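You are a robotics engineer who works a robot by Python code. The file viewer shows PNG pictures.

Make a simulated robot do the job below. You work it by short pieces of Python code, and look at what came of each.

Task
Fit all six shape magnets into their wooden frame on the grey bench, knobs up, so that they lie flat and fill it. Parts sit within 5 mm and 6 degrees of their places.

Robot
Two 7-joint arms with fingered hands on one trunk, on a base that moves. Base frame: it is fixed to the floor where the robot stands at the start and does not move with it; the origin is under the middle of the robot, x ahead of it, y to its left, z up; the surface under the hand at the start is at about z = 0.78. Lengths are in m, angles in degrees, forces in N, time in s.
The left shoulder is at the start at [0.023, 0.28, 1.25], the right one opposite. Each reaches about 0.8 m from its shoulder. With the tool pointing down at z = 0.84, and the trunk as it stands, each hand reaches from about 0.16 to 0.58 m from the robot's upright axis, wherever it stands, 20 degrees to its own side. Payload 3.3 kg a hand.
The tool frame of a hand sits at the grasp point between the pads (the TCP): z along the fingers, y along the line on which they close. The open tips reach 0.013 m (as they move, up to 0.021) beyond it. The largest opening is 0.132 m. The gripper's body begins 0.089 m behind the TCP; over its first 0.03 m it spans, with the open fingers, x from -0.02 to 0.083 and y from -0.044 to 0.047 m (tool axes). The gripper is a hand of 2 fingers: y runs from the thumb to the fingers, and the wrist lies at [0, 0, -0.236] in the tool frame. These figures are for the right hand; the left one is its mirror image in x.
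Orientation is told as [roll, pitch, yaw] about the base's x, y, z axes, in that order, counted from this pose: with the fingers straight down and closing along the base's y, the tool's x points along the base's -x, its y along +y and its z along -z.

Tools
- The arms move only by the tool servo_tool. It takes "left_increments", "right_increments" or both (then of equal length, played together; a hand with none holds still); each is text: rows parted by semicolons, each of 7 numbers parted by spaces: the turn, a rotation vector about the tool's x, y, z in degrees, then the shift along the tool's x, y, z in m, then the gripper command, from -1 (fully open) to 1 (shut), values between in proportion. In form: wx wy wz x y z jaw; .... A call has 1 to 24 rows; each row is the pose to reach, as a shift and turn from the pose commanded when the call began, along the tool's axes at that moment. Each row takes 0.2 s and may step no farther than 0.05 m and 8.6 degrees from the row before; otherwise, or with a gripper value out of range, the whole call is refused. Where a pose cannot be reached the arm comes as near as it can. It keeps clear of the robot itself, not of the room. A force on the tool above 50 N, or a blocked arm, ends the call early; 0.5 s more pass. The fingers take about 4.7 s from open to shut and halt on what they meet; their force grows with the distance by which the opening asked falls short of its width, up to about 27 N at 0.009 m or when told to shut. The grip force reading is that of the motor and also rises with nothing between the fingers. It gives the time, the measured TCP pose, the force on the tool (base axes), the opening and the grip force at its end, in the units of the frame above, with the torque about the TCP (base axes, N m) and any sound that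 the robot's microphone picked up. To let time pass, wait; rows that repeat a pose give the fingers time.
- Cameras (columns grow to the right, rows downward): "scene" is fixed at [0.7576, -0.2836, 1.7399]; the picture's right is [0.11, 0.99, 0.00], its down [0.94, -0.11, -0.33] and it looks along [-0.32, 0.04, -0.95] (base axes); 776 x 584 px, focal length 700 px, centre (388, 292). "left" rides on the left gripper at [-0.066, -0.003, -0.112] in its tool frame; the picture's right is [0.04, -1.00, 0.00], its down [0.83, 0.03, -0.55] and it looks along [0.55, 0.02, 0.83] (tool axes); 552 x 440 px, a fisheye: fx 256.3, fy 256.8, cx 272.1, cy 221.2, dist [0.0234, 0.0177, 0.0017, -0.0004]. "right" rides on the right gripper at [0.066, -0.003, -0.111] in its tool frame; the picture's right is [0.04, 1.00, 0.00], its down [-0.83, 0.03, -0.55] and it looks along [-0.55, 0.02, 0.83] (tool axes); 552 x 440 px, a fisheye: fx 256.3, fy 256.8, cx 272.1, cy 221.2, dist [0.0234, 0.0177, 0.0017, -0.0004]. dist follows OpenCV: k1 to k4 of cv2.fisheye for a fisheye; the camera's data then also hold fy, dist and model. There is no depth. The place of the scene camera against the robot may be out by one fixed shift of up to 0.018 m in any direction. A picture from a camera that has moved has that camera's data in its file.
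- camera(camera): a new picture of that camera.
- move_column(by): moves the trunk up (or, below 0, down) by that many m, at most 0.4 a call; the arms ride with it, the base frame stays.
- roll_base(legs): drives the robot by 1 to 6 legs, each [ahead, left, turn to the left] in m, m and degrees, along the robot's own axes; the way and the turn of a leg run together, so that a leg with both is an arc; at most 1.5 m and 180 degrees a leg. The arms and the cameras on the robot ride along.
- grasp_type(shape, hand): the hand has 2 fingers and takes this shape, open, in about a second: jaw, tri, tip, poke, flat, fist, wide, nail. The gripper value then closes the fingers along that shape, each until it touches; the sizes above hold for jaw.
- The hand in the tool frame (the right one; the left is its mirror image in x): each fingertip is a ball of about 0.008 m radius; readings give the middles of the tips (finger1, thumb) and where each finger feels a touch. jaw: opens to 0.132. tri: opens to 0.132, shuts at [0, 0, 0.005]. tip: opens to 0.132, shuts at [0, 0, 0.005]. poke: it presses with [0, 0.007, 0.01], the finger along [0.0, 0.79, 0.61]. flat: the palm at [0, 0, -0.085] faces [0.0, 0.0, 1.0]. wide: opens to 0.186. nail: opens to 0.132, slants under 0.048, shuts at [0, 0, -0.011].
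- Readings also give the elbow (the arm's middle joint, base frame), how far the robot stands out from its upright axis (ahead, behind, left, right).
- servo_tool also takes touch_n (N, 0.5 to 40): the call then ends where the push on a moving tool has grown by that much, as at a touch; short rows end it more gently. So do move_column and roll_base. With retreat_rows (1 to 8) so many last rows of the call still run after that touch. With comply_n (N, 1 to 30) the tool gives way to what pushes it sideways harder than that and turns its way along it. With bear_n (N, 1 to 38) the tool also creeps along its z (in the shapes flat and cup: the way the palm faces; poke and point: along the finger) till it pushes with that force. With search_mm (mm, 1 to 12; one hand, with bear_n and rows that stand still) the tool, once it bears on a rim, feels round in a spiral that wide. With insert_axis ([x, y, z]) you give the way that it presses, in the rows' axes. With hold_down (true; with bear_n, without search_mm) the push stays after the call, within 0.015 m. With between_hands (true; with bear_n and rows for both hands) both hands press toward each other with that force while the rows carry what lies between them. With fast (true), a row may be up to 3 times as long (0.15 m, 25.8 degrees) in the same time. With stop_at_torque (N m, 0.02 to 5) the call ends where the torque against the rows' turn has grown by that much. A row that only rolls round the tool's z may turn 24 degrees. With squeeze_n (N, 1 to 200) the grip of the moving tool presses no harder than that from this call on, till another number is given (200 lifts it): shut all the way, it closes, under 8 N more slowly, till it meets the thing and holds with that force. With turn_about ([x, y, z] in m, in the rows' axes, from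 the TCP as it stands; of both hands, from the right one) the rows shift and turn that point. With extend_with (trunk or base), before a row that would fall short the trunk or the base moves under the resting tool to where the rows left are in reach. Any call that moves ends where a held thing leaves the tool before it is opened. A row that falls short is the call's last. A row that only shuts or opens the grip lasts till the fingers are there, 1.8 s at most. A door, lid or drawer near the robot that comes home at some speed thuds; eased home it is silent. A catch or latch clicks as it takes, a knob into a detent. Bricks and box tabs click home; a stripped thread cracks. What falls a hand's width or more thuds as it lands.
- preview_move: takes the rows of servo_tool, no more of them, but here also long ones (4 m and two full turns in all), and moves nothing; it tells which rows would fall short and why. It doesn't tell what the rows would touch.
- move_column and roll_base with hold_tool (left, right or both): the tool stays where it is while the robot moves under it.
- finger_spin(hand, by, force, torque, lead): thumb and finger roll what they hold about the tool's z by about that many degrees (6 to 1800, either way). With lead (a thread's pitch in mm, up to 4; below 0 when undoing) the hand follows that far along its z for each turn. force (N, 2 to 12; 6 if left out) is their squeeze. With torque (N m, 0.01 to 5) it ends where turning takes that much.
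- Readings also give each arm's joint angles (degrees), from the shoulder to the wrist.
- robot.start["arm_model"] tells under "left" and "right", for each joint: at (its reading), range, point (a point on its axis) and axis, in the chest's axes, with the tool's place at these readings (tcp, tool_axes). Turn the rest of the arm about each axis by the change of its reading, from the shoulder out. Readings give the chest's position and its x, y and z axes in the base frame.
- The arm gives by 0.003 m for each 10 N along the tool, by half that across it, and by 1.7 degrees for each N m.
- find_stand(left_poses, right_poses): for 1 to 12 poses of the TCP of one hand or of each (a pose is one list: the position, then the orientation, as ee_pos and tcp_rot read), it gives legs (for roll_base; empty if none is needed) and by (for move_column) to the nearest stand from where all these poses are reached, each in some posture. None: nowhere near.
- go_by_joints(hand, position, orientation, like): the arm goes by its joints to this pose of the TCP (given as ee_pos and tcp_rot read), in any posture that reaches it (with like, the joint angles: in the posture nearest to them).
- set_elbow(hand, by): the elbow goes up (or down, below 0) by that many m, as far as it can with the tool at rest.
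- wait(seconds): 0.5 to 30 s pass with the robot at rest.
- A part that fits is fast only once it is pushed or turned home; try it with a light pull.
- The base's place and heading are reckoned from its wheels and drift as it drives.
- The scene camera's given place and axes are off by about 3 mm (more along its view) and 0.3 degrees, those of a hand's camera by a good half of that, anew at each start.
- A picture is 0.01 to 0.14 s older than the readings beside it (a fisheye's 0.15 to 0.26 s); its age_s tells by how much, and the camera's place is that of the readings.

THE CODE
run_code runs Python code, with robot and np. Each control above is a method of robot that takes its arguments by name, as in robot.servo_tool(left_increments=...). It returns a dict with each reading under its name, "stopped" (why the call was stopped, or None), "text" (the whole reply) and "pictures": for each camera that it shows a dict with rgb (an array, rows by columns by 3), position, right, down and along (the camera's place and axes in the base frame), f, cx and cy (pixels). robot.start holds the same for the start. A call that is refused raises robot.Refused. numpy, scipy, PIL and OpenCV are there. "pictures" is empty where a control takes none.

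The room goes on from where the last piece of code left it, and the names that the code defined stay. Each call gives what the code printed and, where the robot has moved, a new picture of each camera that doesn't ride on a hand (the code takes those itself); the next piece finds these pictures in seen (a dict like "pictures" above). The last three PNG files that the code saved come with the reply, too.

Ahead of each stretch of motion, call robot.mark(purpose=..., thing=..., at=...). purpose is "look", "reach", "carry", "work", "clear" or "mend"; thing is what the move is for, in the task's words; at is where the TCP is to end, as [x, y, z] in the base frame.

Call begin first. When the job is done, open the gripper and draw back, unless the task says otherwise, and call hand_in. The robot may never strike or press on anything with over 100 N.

Request:
begin()

```text
The code runs in /workdir/runs/start0.
time: 0.0
left_ee_pos: [0.3482, 0.0004, 1.1141]
left_tcp_rot: [0.0, 0.0, 0.0]
left_wrist_force: [-0.2, 0.6, 0.1]
left_moment: [-0.01, 0.0, 0.03]
left_gripper_width: 0.1318
left_grip_force: 0.0
left_shape: jaw
left_fingertips: [[0.0001, 0.0737, 0.0042], [0.0003, -0.0747, 0.0043]]
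left_joint angles: [126.6, -11.3, -98.8, 76.2, -83.1, 37.7, -92.9]
left_elbow: [0.2518, 0.1947, 1.4093]
right_ee_pos: [0.3687, -0.4401, 1.0957]
right_tcp_rot: [0.0, 0.0, -0.1]
right_wrist_force: [0.6, 0.1, 0.9]
right_moment: [-0.01, -0.02, -0.03]
right_gripper_width: 0.132
right_grip_force: 0.0
right_shape: jaw
right_fingertips: [[0.0009, 0.0748, 0.0048], [-0.0001, -0.0745, 0.0049]]
right_joint angles: [-29.1, 136.2, 27.1, 98.7, -70.8, 36.2, 38.2]
right_elbow: [0.1539, -0.4724, 1.4258]
trunk travel left (down, up): [-0.531, 0.23]
robot x, y, heading: [0.002, -0.0001, -0.1]
stands out: [0.438, 0.28, 0.339, 0.551]
chest position: [0.0067, -0.0023, 1.2492]
chest axes: [[0.9999, 0.0, -0.017], [0.0, 1.0, 0.0021], [0.017, -0.0021, 0.9999]]
at 0 s; pictures: scene
```

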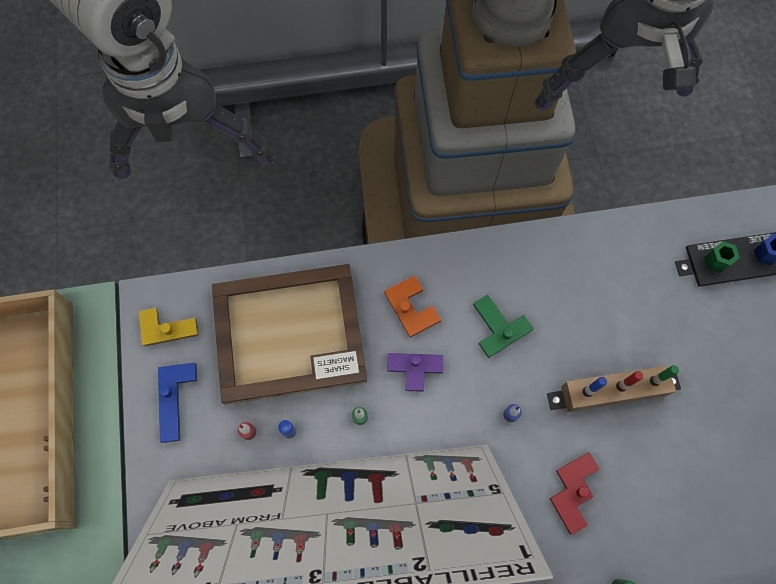

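```python
from PIL import Image
import cv2
print(robot.start.keys())
p=robot.start['pictures']['scene']
print({k:v for k,v in p.items() if k!='rgb'})
im=Image.fromarray(p['rgb'])
im.crop((120,240,420,470)).resize((1500,1150),Image.BICUBIC).save('a.png')
for c in ['left','right']:
    r=robot.camera(camera=c)
    q=r['pictures'][c]
    print({k:v for k,v in q.items() if k!='rgb'})
    Image.fromarray(q['rgb']).resize((1104,880),Image.BICUBIC).save(c+'.png')
print(robot.start['arm_model'])
```

```text
dict_keys(['stopped', 'text', 'time', 'left_ee_pos', 'left_tcp_rot', 'left_wrist_force', 'left_moment', 'left_gripper_width', 'left_grip_force', 'left_shape', 'left_fingertips', 'left_joint angles', 'left_elbow', 'right_ee_pos', 'right_tcp_rot', 'right_wrist_force', 'right_moment', 'right_gripper_width', 'right_grip_force', 'right_shape', 'right_fingertips', 'right_joint angles', 'right_elbow', 'trunk travel left (down, up)', 'robot x, y, heading', 'stands out', 'chest position', 'chest axes', 'pictures', 'arm_model'])
{'position': array([ 0.7576, -0.2836,  1.7399]), 'right': array([0.1135, 0.9935, 0.    ]), 'down': array([ 0.9394, -0.1073, -0.3256]), 'along': array([-0.3235,  0.0369, -0.9455]), 'f': 699.7, 'cx': 388.0, 'cy': 292.0, 'age_s': 0.105}
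{'position': array([ 0.4133, -0.0015,  1.2266]), 'right': array([-0.0413, -0.9992, -0.001 ]), 'down': array([-0.8327,  0.0338,  0.5526]), 'along': array([-0.5521,  0.0237, -0.8334]), 'f': 256.3, 'cx': 272.1, 'cy': 221.2, 'fy': 256.8, 'dist': array([ 0.0234,  0.0177,  0.0017, -0.0004]), 'model': 'fisheye', 'age_s': 0.218}
{'position': array([ 0.303 , -0.4437,  1.2073]), 'right': array([-3.840e-02,  9.993e-01,  6.000e-04]), 'down': array([0.8344, 0.0316, 0.5502]), 'along': array([ 0.5497,  0.0216, -0.8351]), 'f': 256.3, 'cx': 272.1, 'cy': 221.2, 'fy': 256.8, 'dist': array([ 0.0234,  0.0177,  0.0017, -0.0004]), 'model': 'fisheye', 'age_s': 0.208}
{'left': {'at': [126.6, -11.34, -98.77, 76.17, -83.1, 37.7, -92.89], 'range': [[-66.0, 170.0], [-23.0, 147.0], [-147.0, 147.0], [2.0, 144.0], [-84.0, 84.0], [-115.0, 115.0], [-172.0, 172.0]], 'point': [[0.0157, 0.2168, 0.0005], [0.0157, 0.2828, 0.0003], [0.0843, 0.2658, 0.0517], [0.2425, 0.1985, 0.1648], [0.2893, 0.004, 0.1649], [0.3337, 0.006, 0.1097], [0.3348, 0.0058, 0.0548]], 'axis': [[0.0, -1.0, 0.0021], [-0.599, 0.0017, 0.8008], [-0.7851, 0.1955, -0.5877], [0.616, 0.1478, -0.7738], [-0.7778, -0.0419, -0.6272], [-0.0502, 0.9987, -0.0045], [-0.0202, 0.0034, 0.9998]], 'slides': [False, False, False, False, False, False, False], 'tcp': [0.3384, 0.0052, -0.1266], 'tool_axes': [[-0.9998, 0.0001, -0.0202], [0.0001, 1.0, -0.0034], [0.0202, -0.0034, -0.9998]]}, 'right': {'at': [-29.12, 136.22, 27.06, 98.74, -70.79, 36.2, 38.17], 'range': [[-66.0, 170.0], [-23.0, 147.0], [-147.0, 147.0], [2.0, 144.0], [-84.0, 84.0], [-115.0, 115.0], [-172.0, 172.0]], 'point': [[0.0157, -0.2115, 0.0014], [0.0157, -0.2776, 0.0015], [0.0462, -0.3379, 0.0568], [0.1437, -0.4694, 0.1816], [0.3294, -0.4023, 0.1491], [0.3563, -0.4354, 0.0926], [0.3574, -0.4356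, 0.0376]], 'axis': [[0.0, -1.0, 0.0021], [-0.8753, 0.001, 0.4836], [0.3491, -0.6905, 0.6335], [-0.1003, 0.6446, 0.7579], [0.4866, -0.6327, 0.6024], [0.7865, 0.6175, 0.0131], [0.0195, -0.0036, -0.9998]], 'slides': [False, False, False, False, False, False, False], 'tcp': [0.3609, -0.4362, -0.1437], 'tool_axes': [[-0.9998, 0.0007, -0.0195], [0.0008, 1.0, -0.0036], [0.0195, -0.0036, -0.9998]]}}
at 0 s; pictures: a.png, left.png, right.png
```

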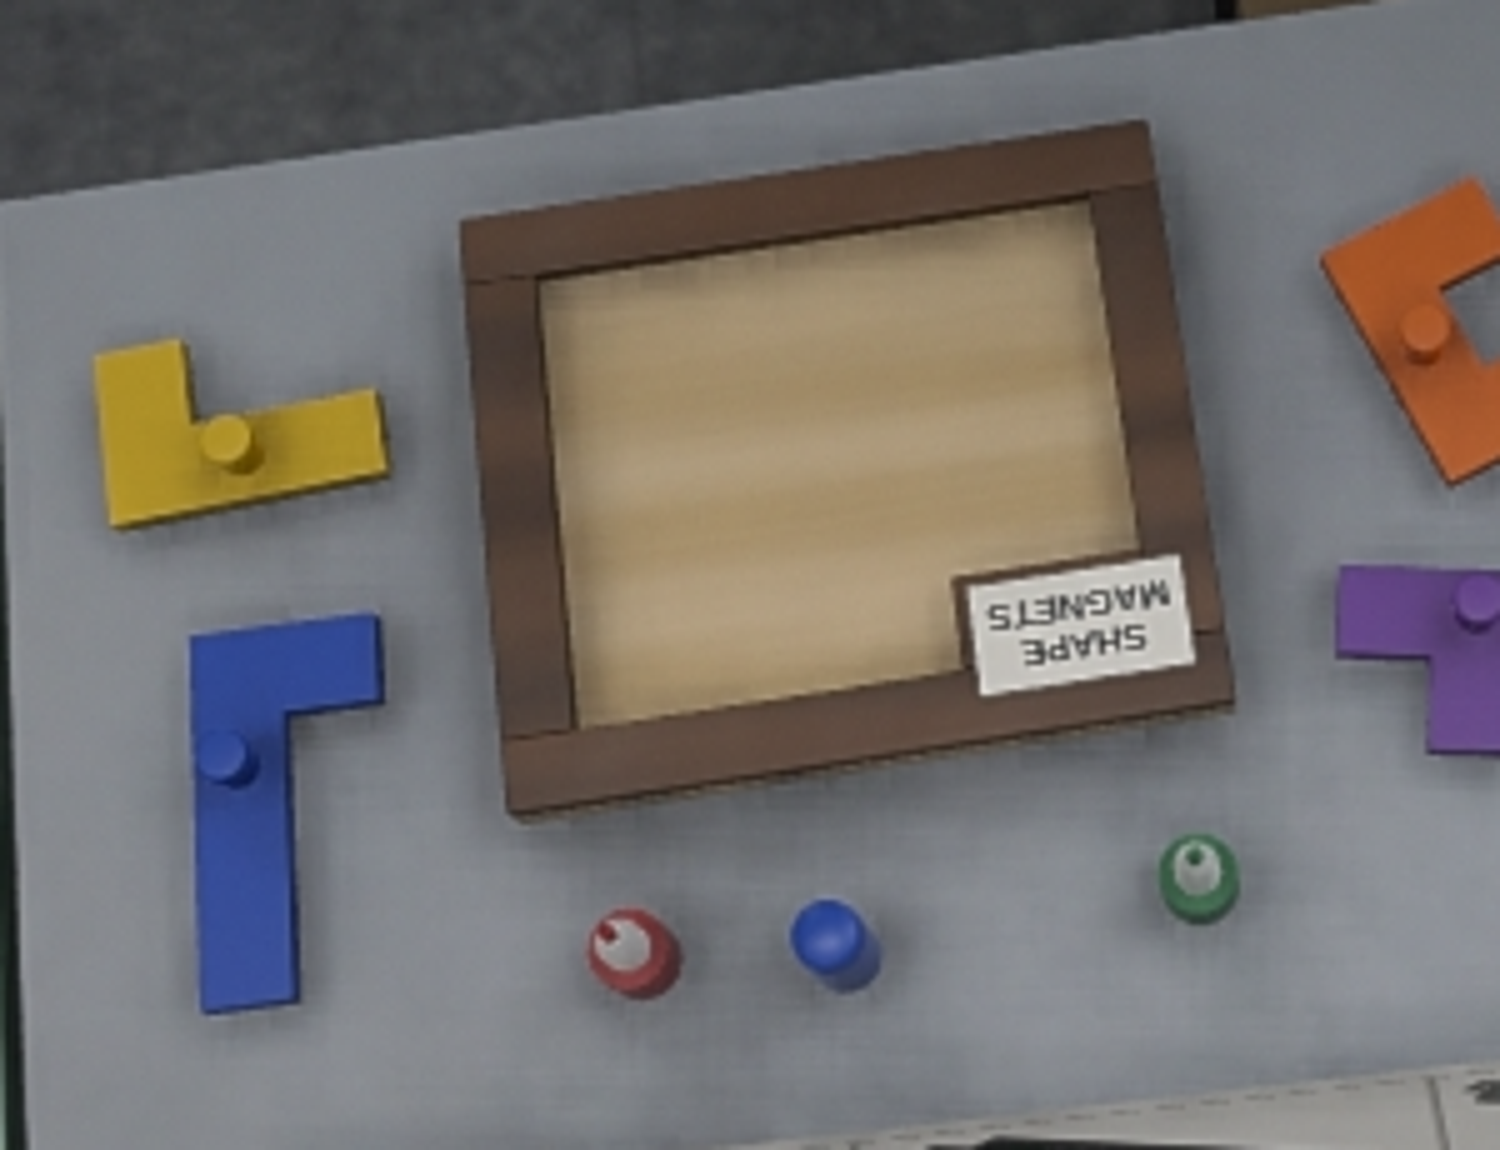

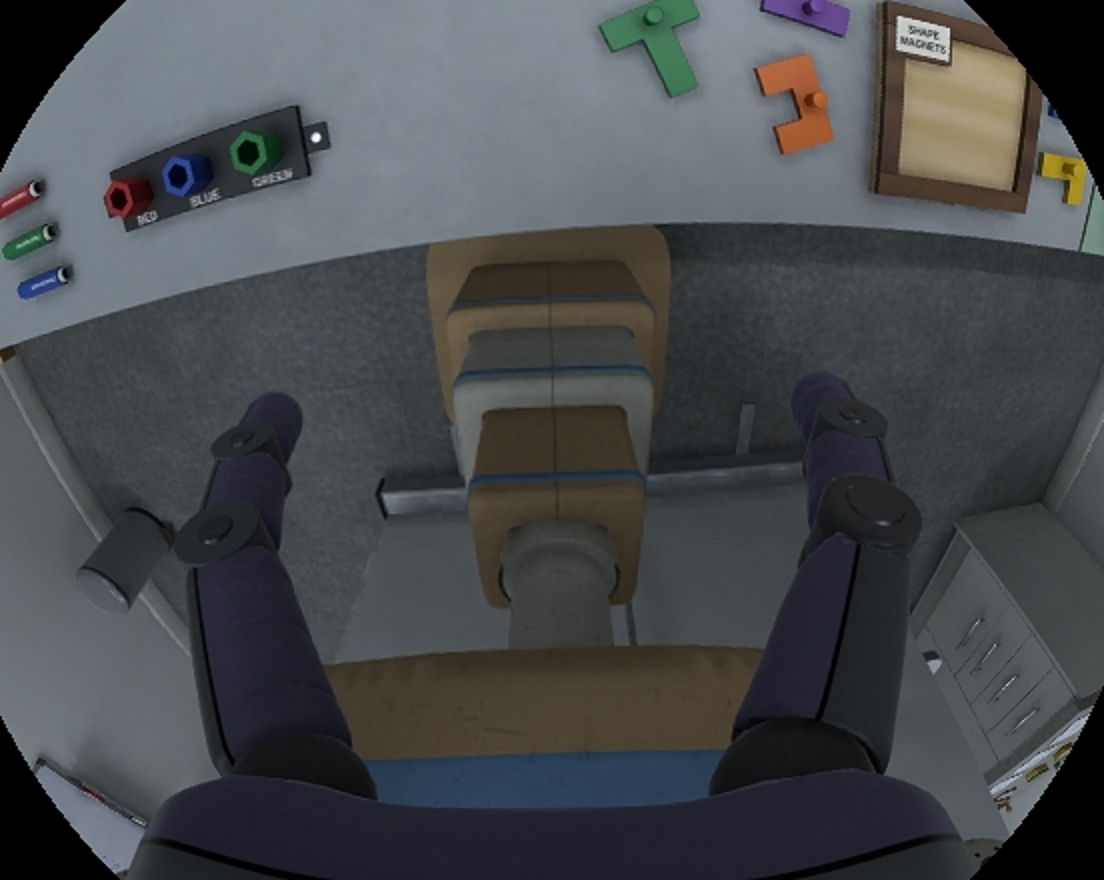

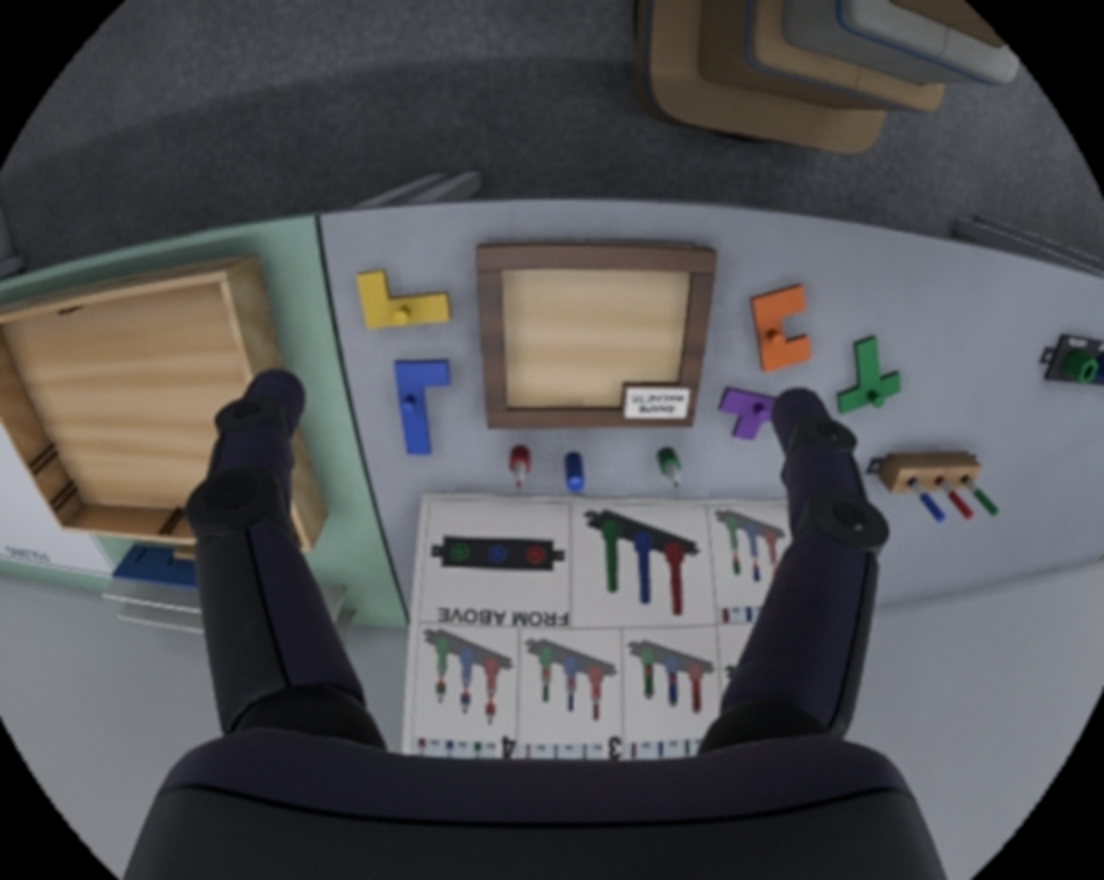

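```python
def proj(c,P):
    P=np.asarray(P,float); d=P-np.array(c['position'])
    x=d@np.array(c['right']); y=d@np.array(c['down']); z=d@np.array(c['along'])
    if c.get('model')=='fisheye':
        r=np.hypot(x,y); th=np.arctan2(r,z); k=c['dist']
        td=th*(1+k[0]*th**2+k[1]*th**4+k[2]*th**6+k[3]*th**8)
        s=td/np.maximum(r,1e-12)
        return np.stack([c['cx']+c['f']*x*s,c['cy']+c['fy']*y*s],-1)
    return np.stack([c['cx']+c['f']*x/z,c['cy']+c['f']*y/z],-1)
def ray(c,uv):
    uv=np.asarray(uv,float)
    a=(uv[...,0]-c['cx'])/c['f']; b=(uv[...,1]-c['cy'])/c.get('fy',c['f'])
    if c.get('model')=='fisheye':
        td=np.hypot(a,b); th=td.copy(); k=c['dist']
        for _ in range(20):
            f=th*(1+k[0]*th**2+k[1]*th**4+k[2]*th**6+k[3]*th**8)-td
            df=1+3*k[0]*th**2+5*k[1]*th**4+7*k[2]*th**6+9*k[3]*th**8
            th=th-f/df
        s=np.sin(th)/np.maximum(td,1e-12); x,y,z=a*s,b*s,np.cos(th)
    else: x,y,z=a,b,np.ones_like(a)
    d=x[...,None]*np.array(c['right'])+y[...,None]*np.array(c['down'])+z[...,None]*np.array(c['along'])
    return d/np.linalg.norm(d,axis=-1,keepdims=True)
def onz(c,uv,z):
    d=ray(c,uv); o=np.array(c['position'])
    return o+d*((z-o[2])/d[...,2])[...,None]
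def tri(obs):
    A=np.zeros((3,3)); b=np.zeros(3)
    for c,uv in obs:
        d=ray(c,uv); M=np.eye(3)-np.outer(d,d); A+=M; b+=M@np.array(c['position'])
    P=np.linalg.solve(A,b)
    return P,[np.round(proj(c,P)-np.array(uv),1) for c,uv in obs]
def ortho(c,z,x0,x1,y0,y1,res=0.0005,grid=0.02):
    # picture: down = +x, right = +y
    xs=np.arange(x0,x1,res); ys=np.arange(y0,y1,res)
    X,Y=np.meshgrid(xs,ys,indexing='ij')
    uv=proj(c,np.stack([X,Y,np.full_like(X,z)],-1)).astype(np.float32)
    o=cv2.remap(np.ascontiguousarray(c['rgb']),uv[...,0],uv[...,1],cv2.INTER_CUBIC)
    if grid:
        for x in np.arange(np.ceil(x0/grid)*grid,x1,grid):
            i=int(round((x-x0)/res)); cv2.line(o,(0,i),(8,i),(255,255,0),1); cv2.putText(o,'%.2f'%x,(10,i+4),0,0.4,(255,255,0),1)
        for y in np.arange(np.ceil(y0/grid)*grid,y1,grid):
            j=int(round((y-y0)/res)); cv2.line(o,(j,0),(j,8),(255,255,0),1); cv2.putText(o,'%.2f'%y,(j-18,20+12*(int(round(y/grid))%2)),0,0.35,(255,255,0),1)
    return o
S0=robot.start['pictures']['scene']
L0=robot.camera(camera='left')['pictures']['left']; R0=robot.camera(camera='right')['pictures']['right']
# frame outer corners
print(tri([(S0,(120+462/5,240+220/5)),(R0,(477/2,246/2)),(L0,(1027/2,212/2))]))
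print(tri([(S0,(120+1145/5,240+120/5)),(R0,(716/2,252/2)),(L0,(876/2,193/2))]))
print(tri([(R0,(716/2,252/2)),(L0,(876/2,193/2))]))
print(tri([(R0,(477/2,246/2)),(L0,(1027/2,212/2))]))
Image.fromarray(ortho(S0,0.79,0.33,0.83,-0.66,0.08)).save('a.png')
Image.fromarray(ortho(R0,0.79,0.33,0.83,-0.66,0.08)).save('b.png')
Image.fromarray(ortho(L0,0.79,0.33,0.83,-0.66,0.08)).save('c.png')
```

```text
(array([ 0.39259849, -0.49520393,  0.79943312]), [array([-0.6, -1.8]), array([-1. ,  3.1]), array([-1.6,  0.8])])
(array([ 0.38336729, -0.29847347,  0.79363446]), [array([-0.5, -0.8]), array([-0.4,  1. ]), array([-0.6,  0.2])])
(array([ 0.38268376, -0.29869778,  0.79476103]), [array([-0.3,  0.7]), array([-0.3,  0.7])])
(array([ 0.3911099 , -0.49424959,  0.80239299]), [array([-0.7,  2.6]), array([-1. ,  1.7])])
at 0 s; pictures: a.png, b.png, c.png
```

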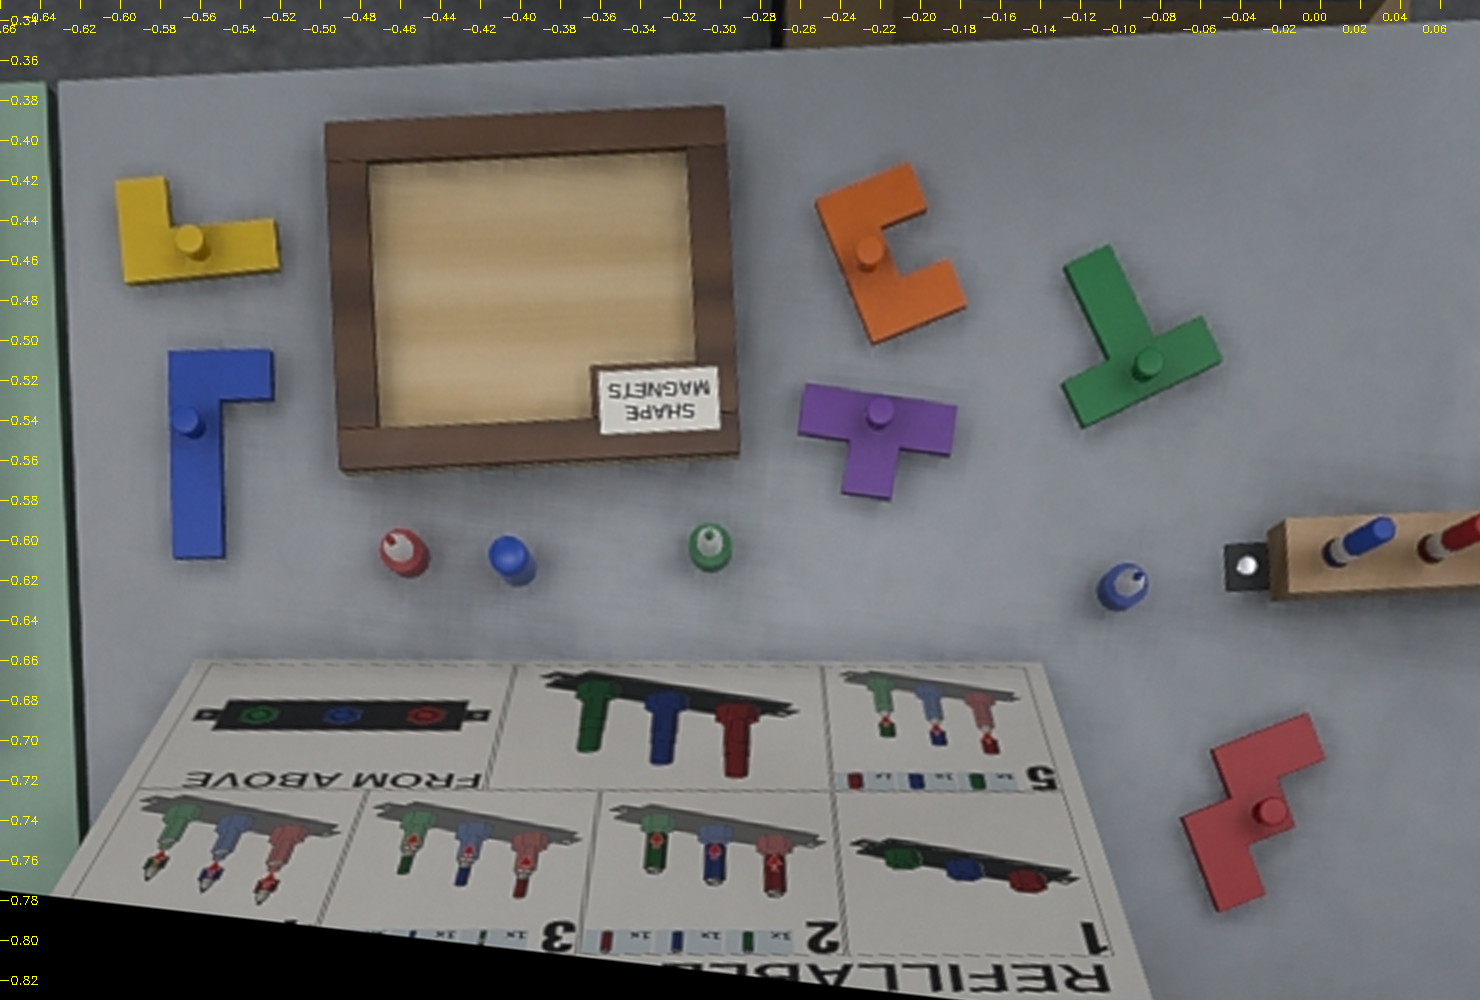

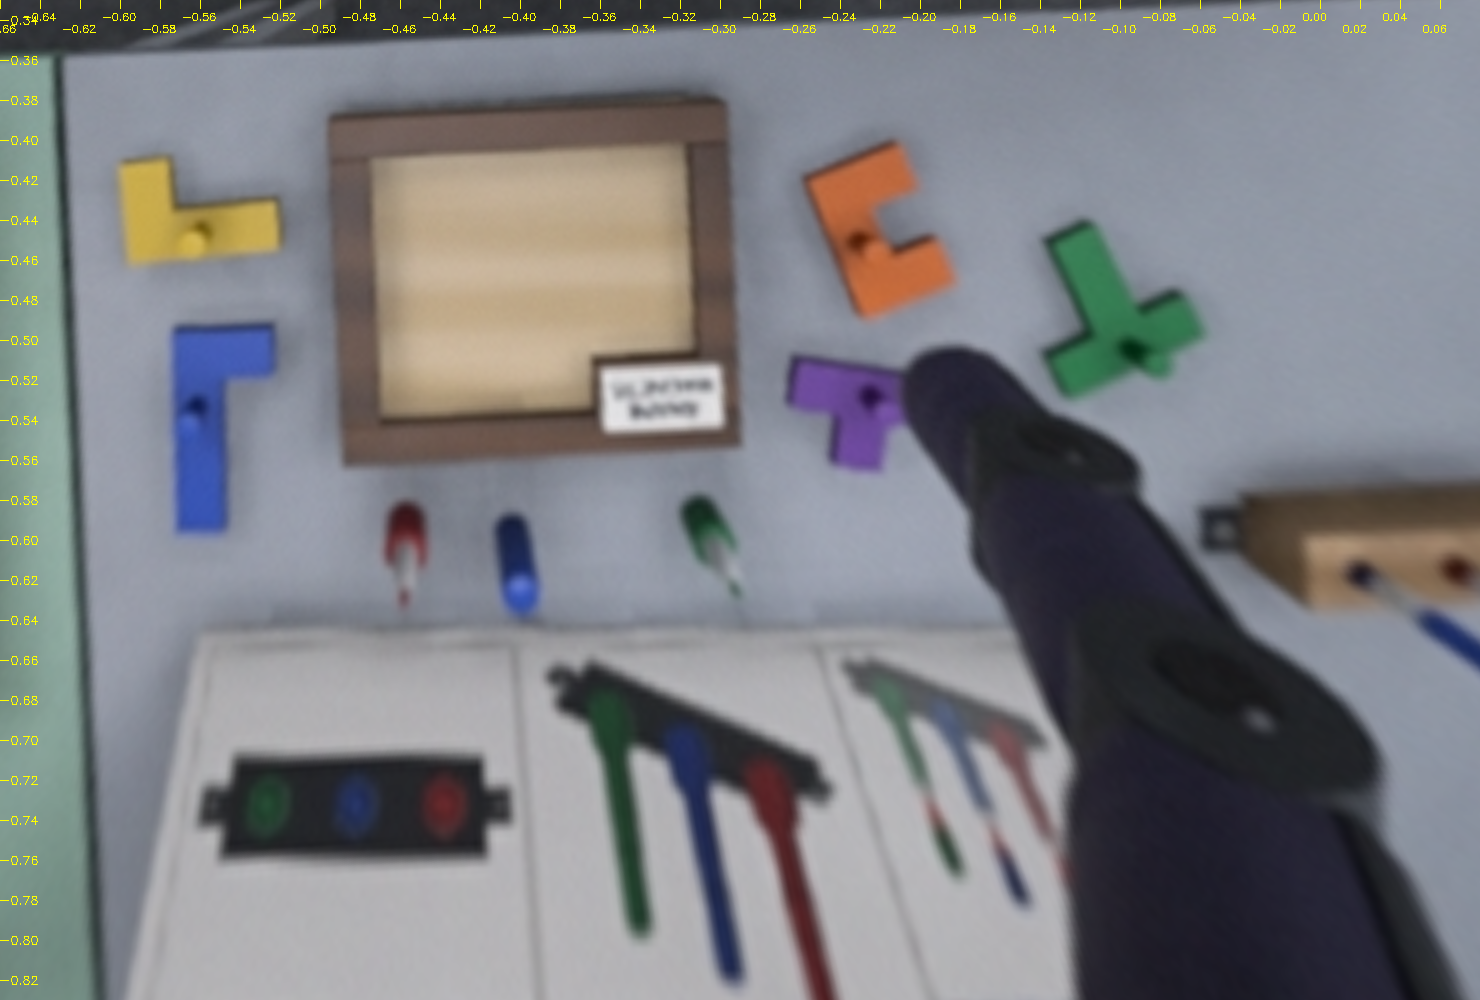

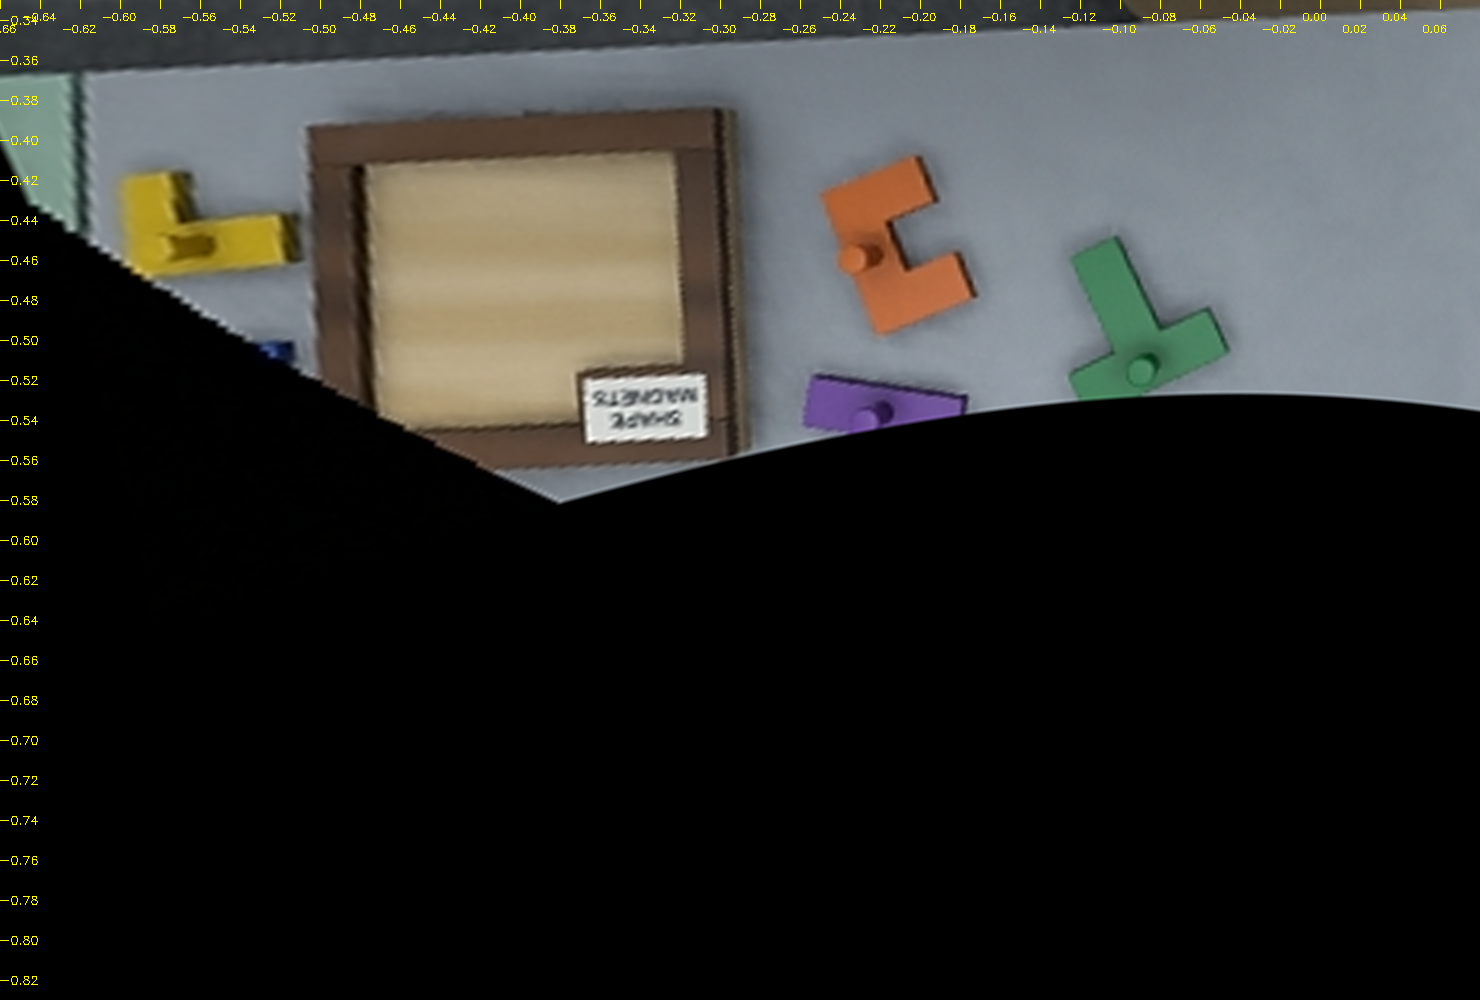

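```python
# cells relative to knob cell, (x,y)
PC={'yellow':[(-1,-1),(0,-1),(0,0),(0,1)],
'blue':[(-1,0),(-1,1),(0,0),(1,0),(2,0)],
'orange':[(-1,0),(-1,1),(0,0),(1,0),(1,1)],
'purple':[(0,-1),(0,0),(0,1),(1,0)],
'green':[(-2,0),(-1,0),(0,-1),(0,0),(0,1)],
'red':[(-1,0),(-1,1),(0,-1),(0,0),(1,-1)]}
free0={(i,j) for i in range(5) for j in range(6)}-{(4,4),(4,5)}
def rotc(c,k):
    for _ in range(k%4): c=[(-y,x) for x,y in c]
    return c
sols=[]
def solve(free,left,cur):
    if not left: sols.append(dict(cur)); return
    t=min(free)
    for n in left:
        for k in range(4):
            cs=rotc(PC[n],k); m=min(cs); o=(t[0]-m[0],t[1]-m[1])
            s={(x+o[0],y+o[1]) for x,y in cs}
            if s<=free: solve(free-s,[q for q in left if q!=n],cur+[(n,(k,o))])
solve(free0,list(PC),[])
for s in sols:
    print(s)
    g=[['#']*6 for _ in range(5)]
    for n,(k,o) in s.items():
        for x,y in rotc(PC[n],k): g[x+o[0]][y+o[1]]=n[0].upper() if (x,y)==(0,0) else n[0]
    print('\n'.join(' '.join(r) for r in g))
def avgpic(cam,n=8):
    ps=[robot.camera(camera=cam)['pictures'][cam] for _ in range(n)]
    c=dict(ps[-1]); c['f32']=np.mean([p['rgb'].astype(np.float32) for p in ps],0); c['rgb']=np.clip(c['f32']+.5,0,255).astype(np.uint8)
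    return c
S0=avgpic('scene'); L0=avgpic('left'); R0=avgpic('right')
Image.fromarray(L0['rgb']).crop((280,0,552,130)).resize((272*6,130*6),Image.BICUBIC).save('a.png')
Image.fromarray(R0['rgb']).crop((160,90,470,270)).resize((310*5,180*5),Image.BICUBIC).save('b.png')
Image.fromarray(S0['rgb']).crop((370,250,710,584)).resize((340*4,334*4),Image.BICUBIC).save('c.png')
print(robot.camera(camera='left')['text'])
```

```text
{'purple': (1, (1, 0)), 'blue': (3, (0, 3)), 'yellow': (1, (1, 5)), 'red': (0, (2, 2)), 'green': (3, (3, 3)), 'orange': (1, (4, 1))}
p b b B b y
P p r r b Y
p r R g y y
o r o G g g
o O o g # #
taken
at 0 s; pictures: a.png, b.png, c.png
```

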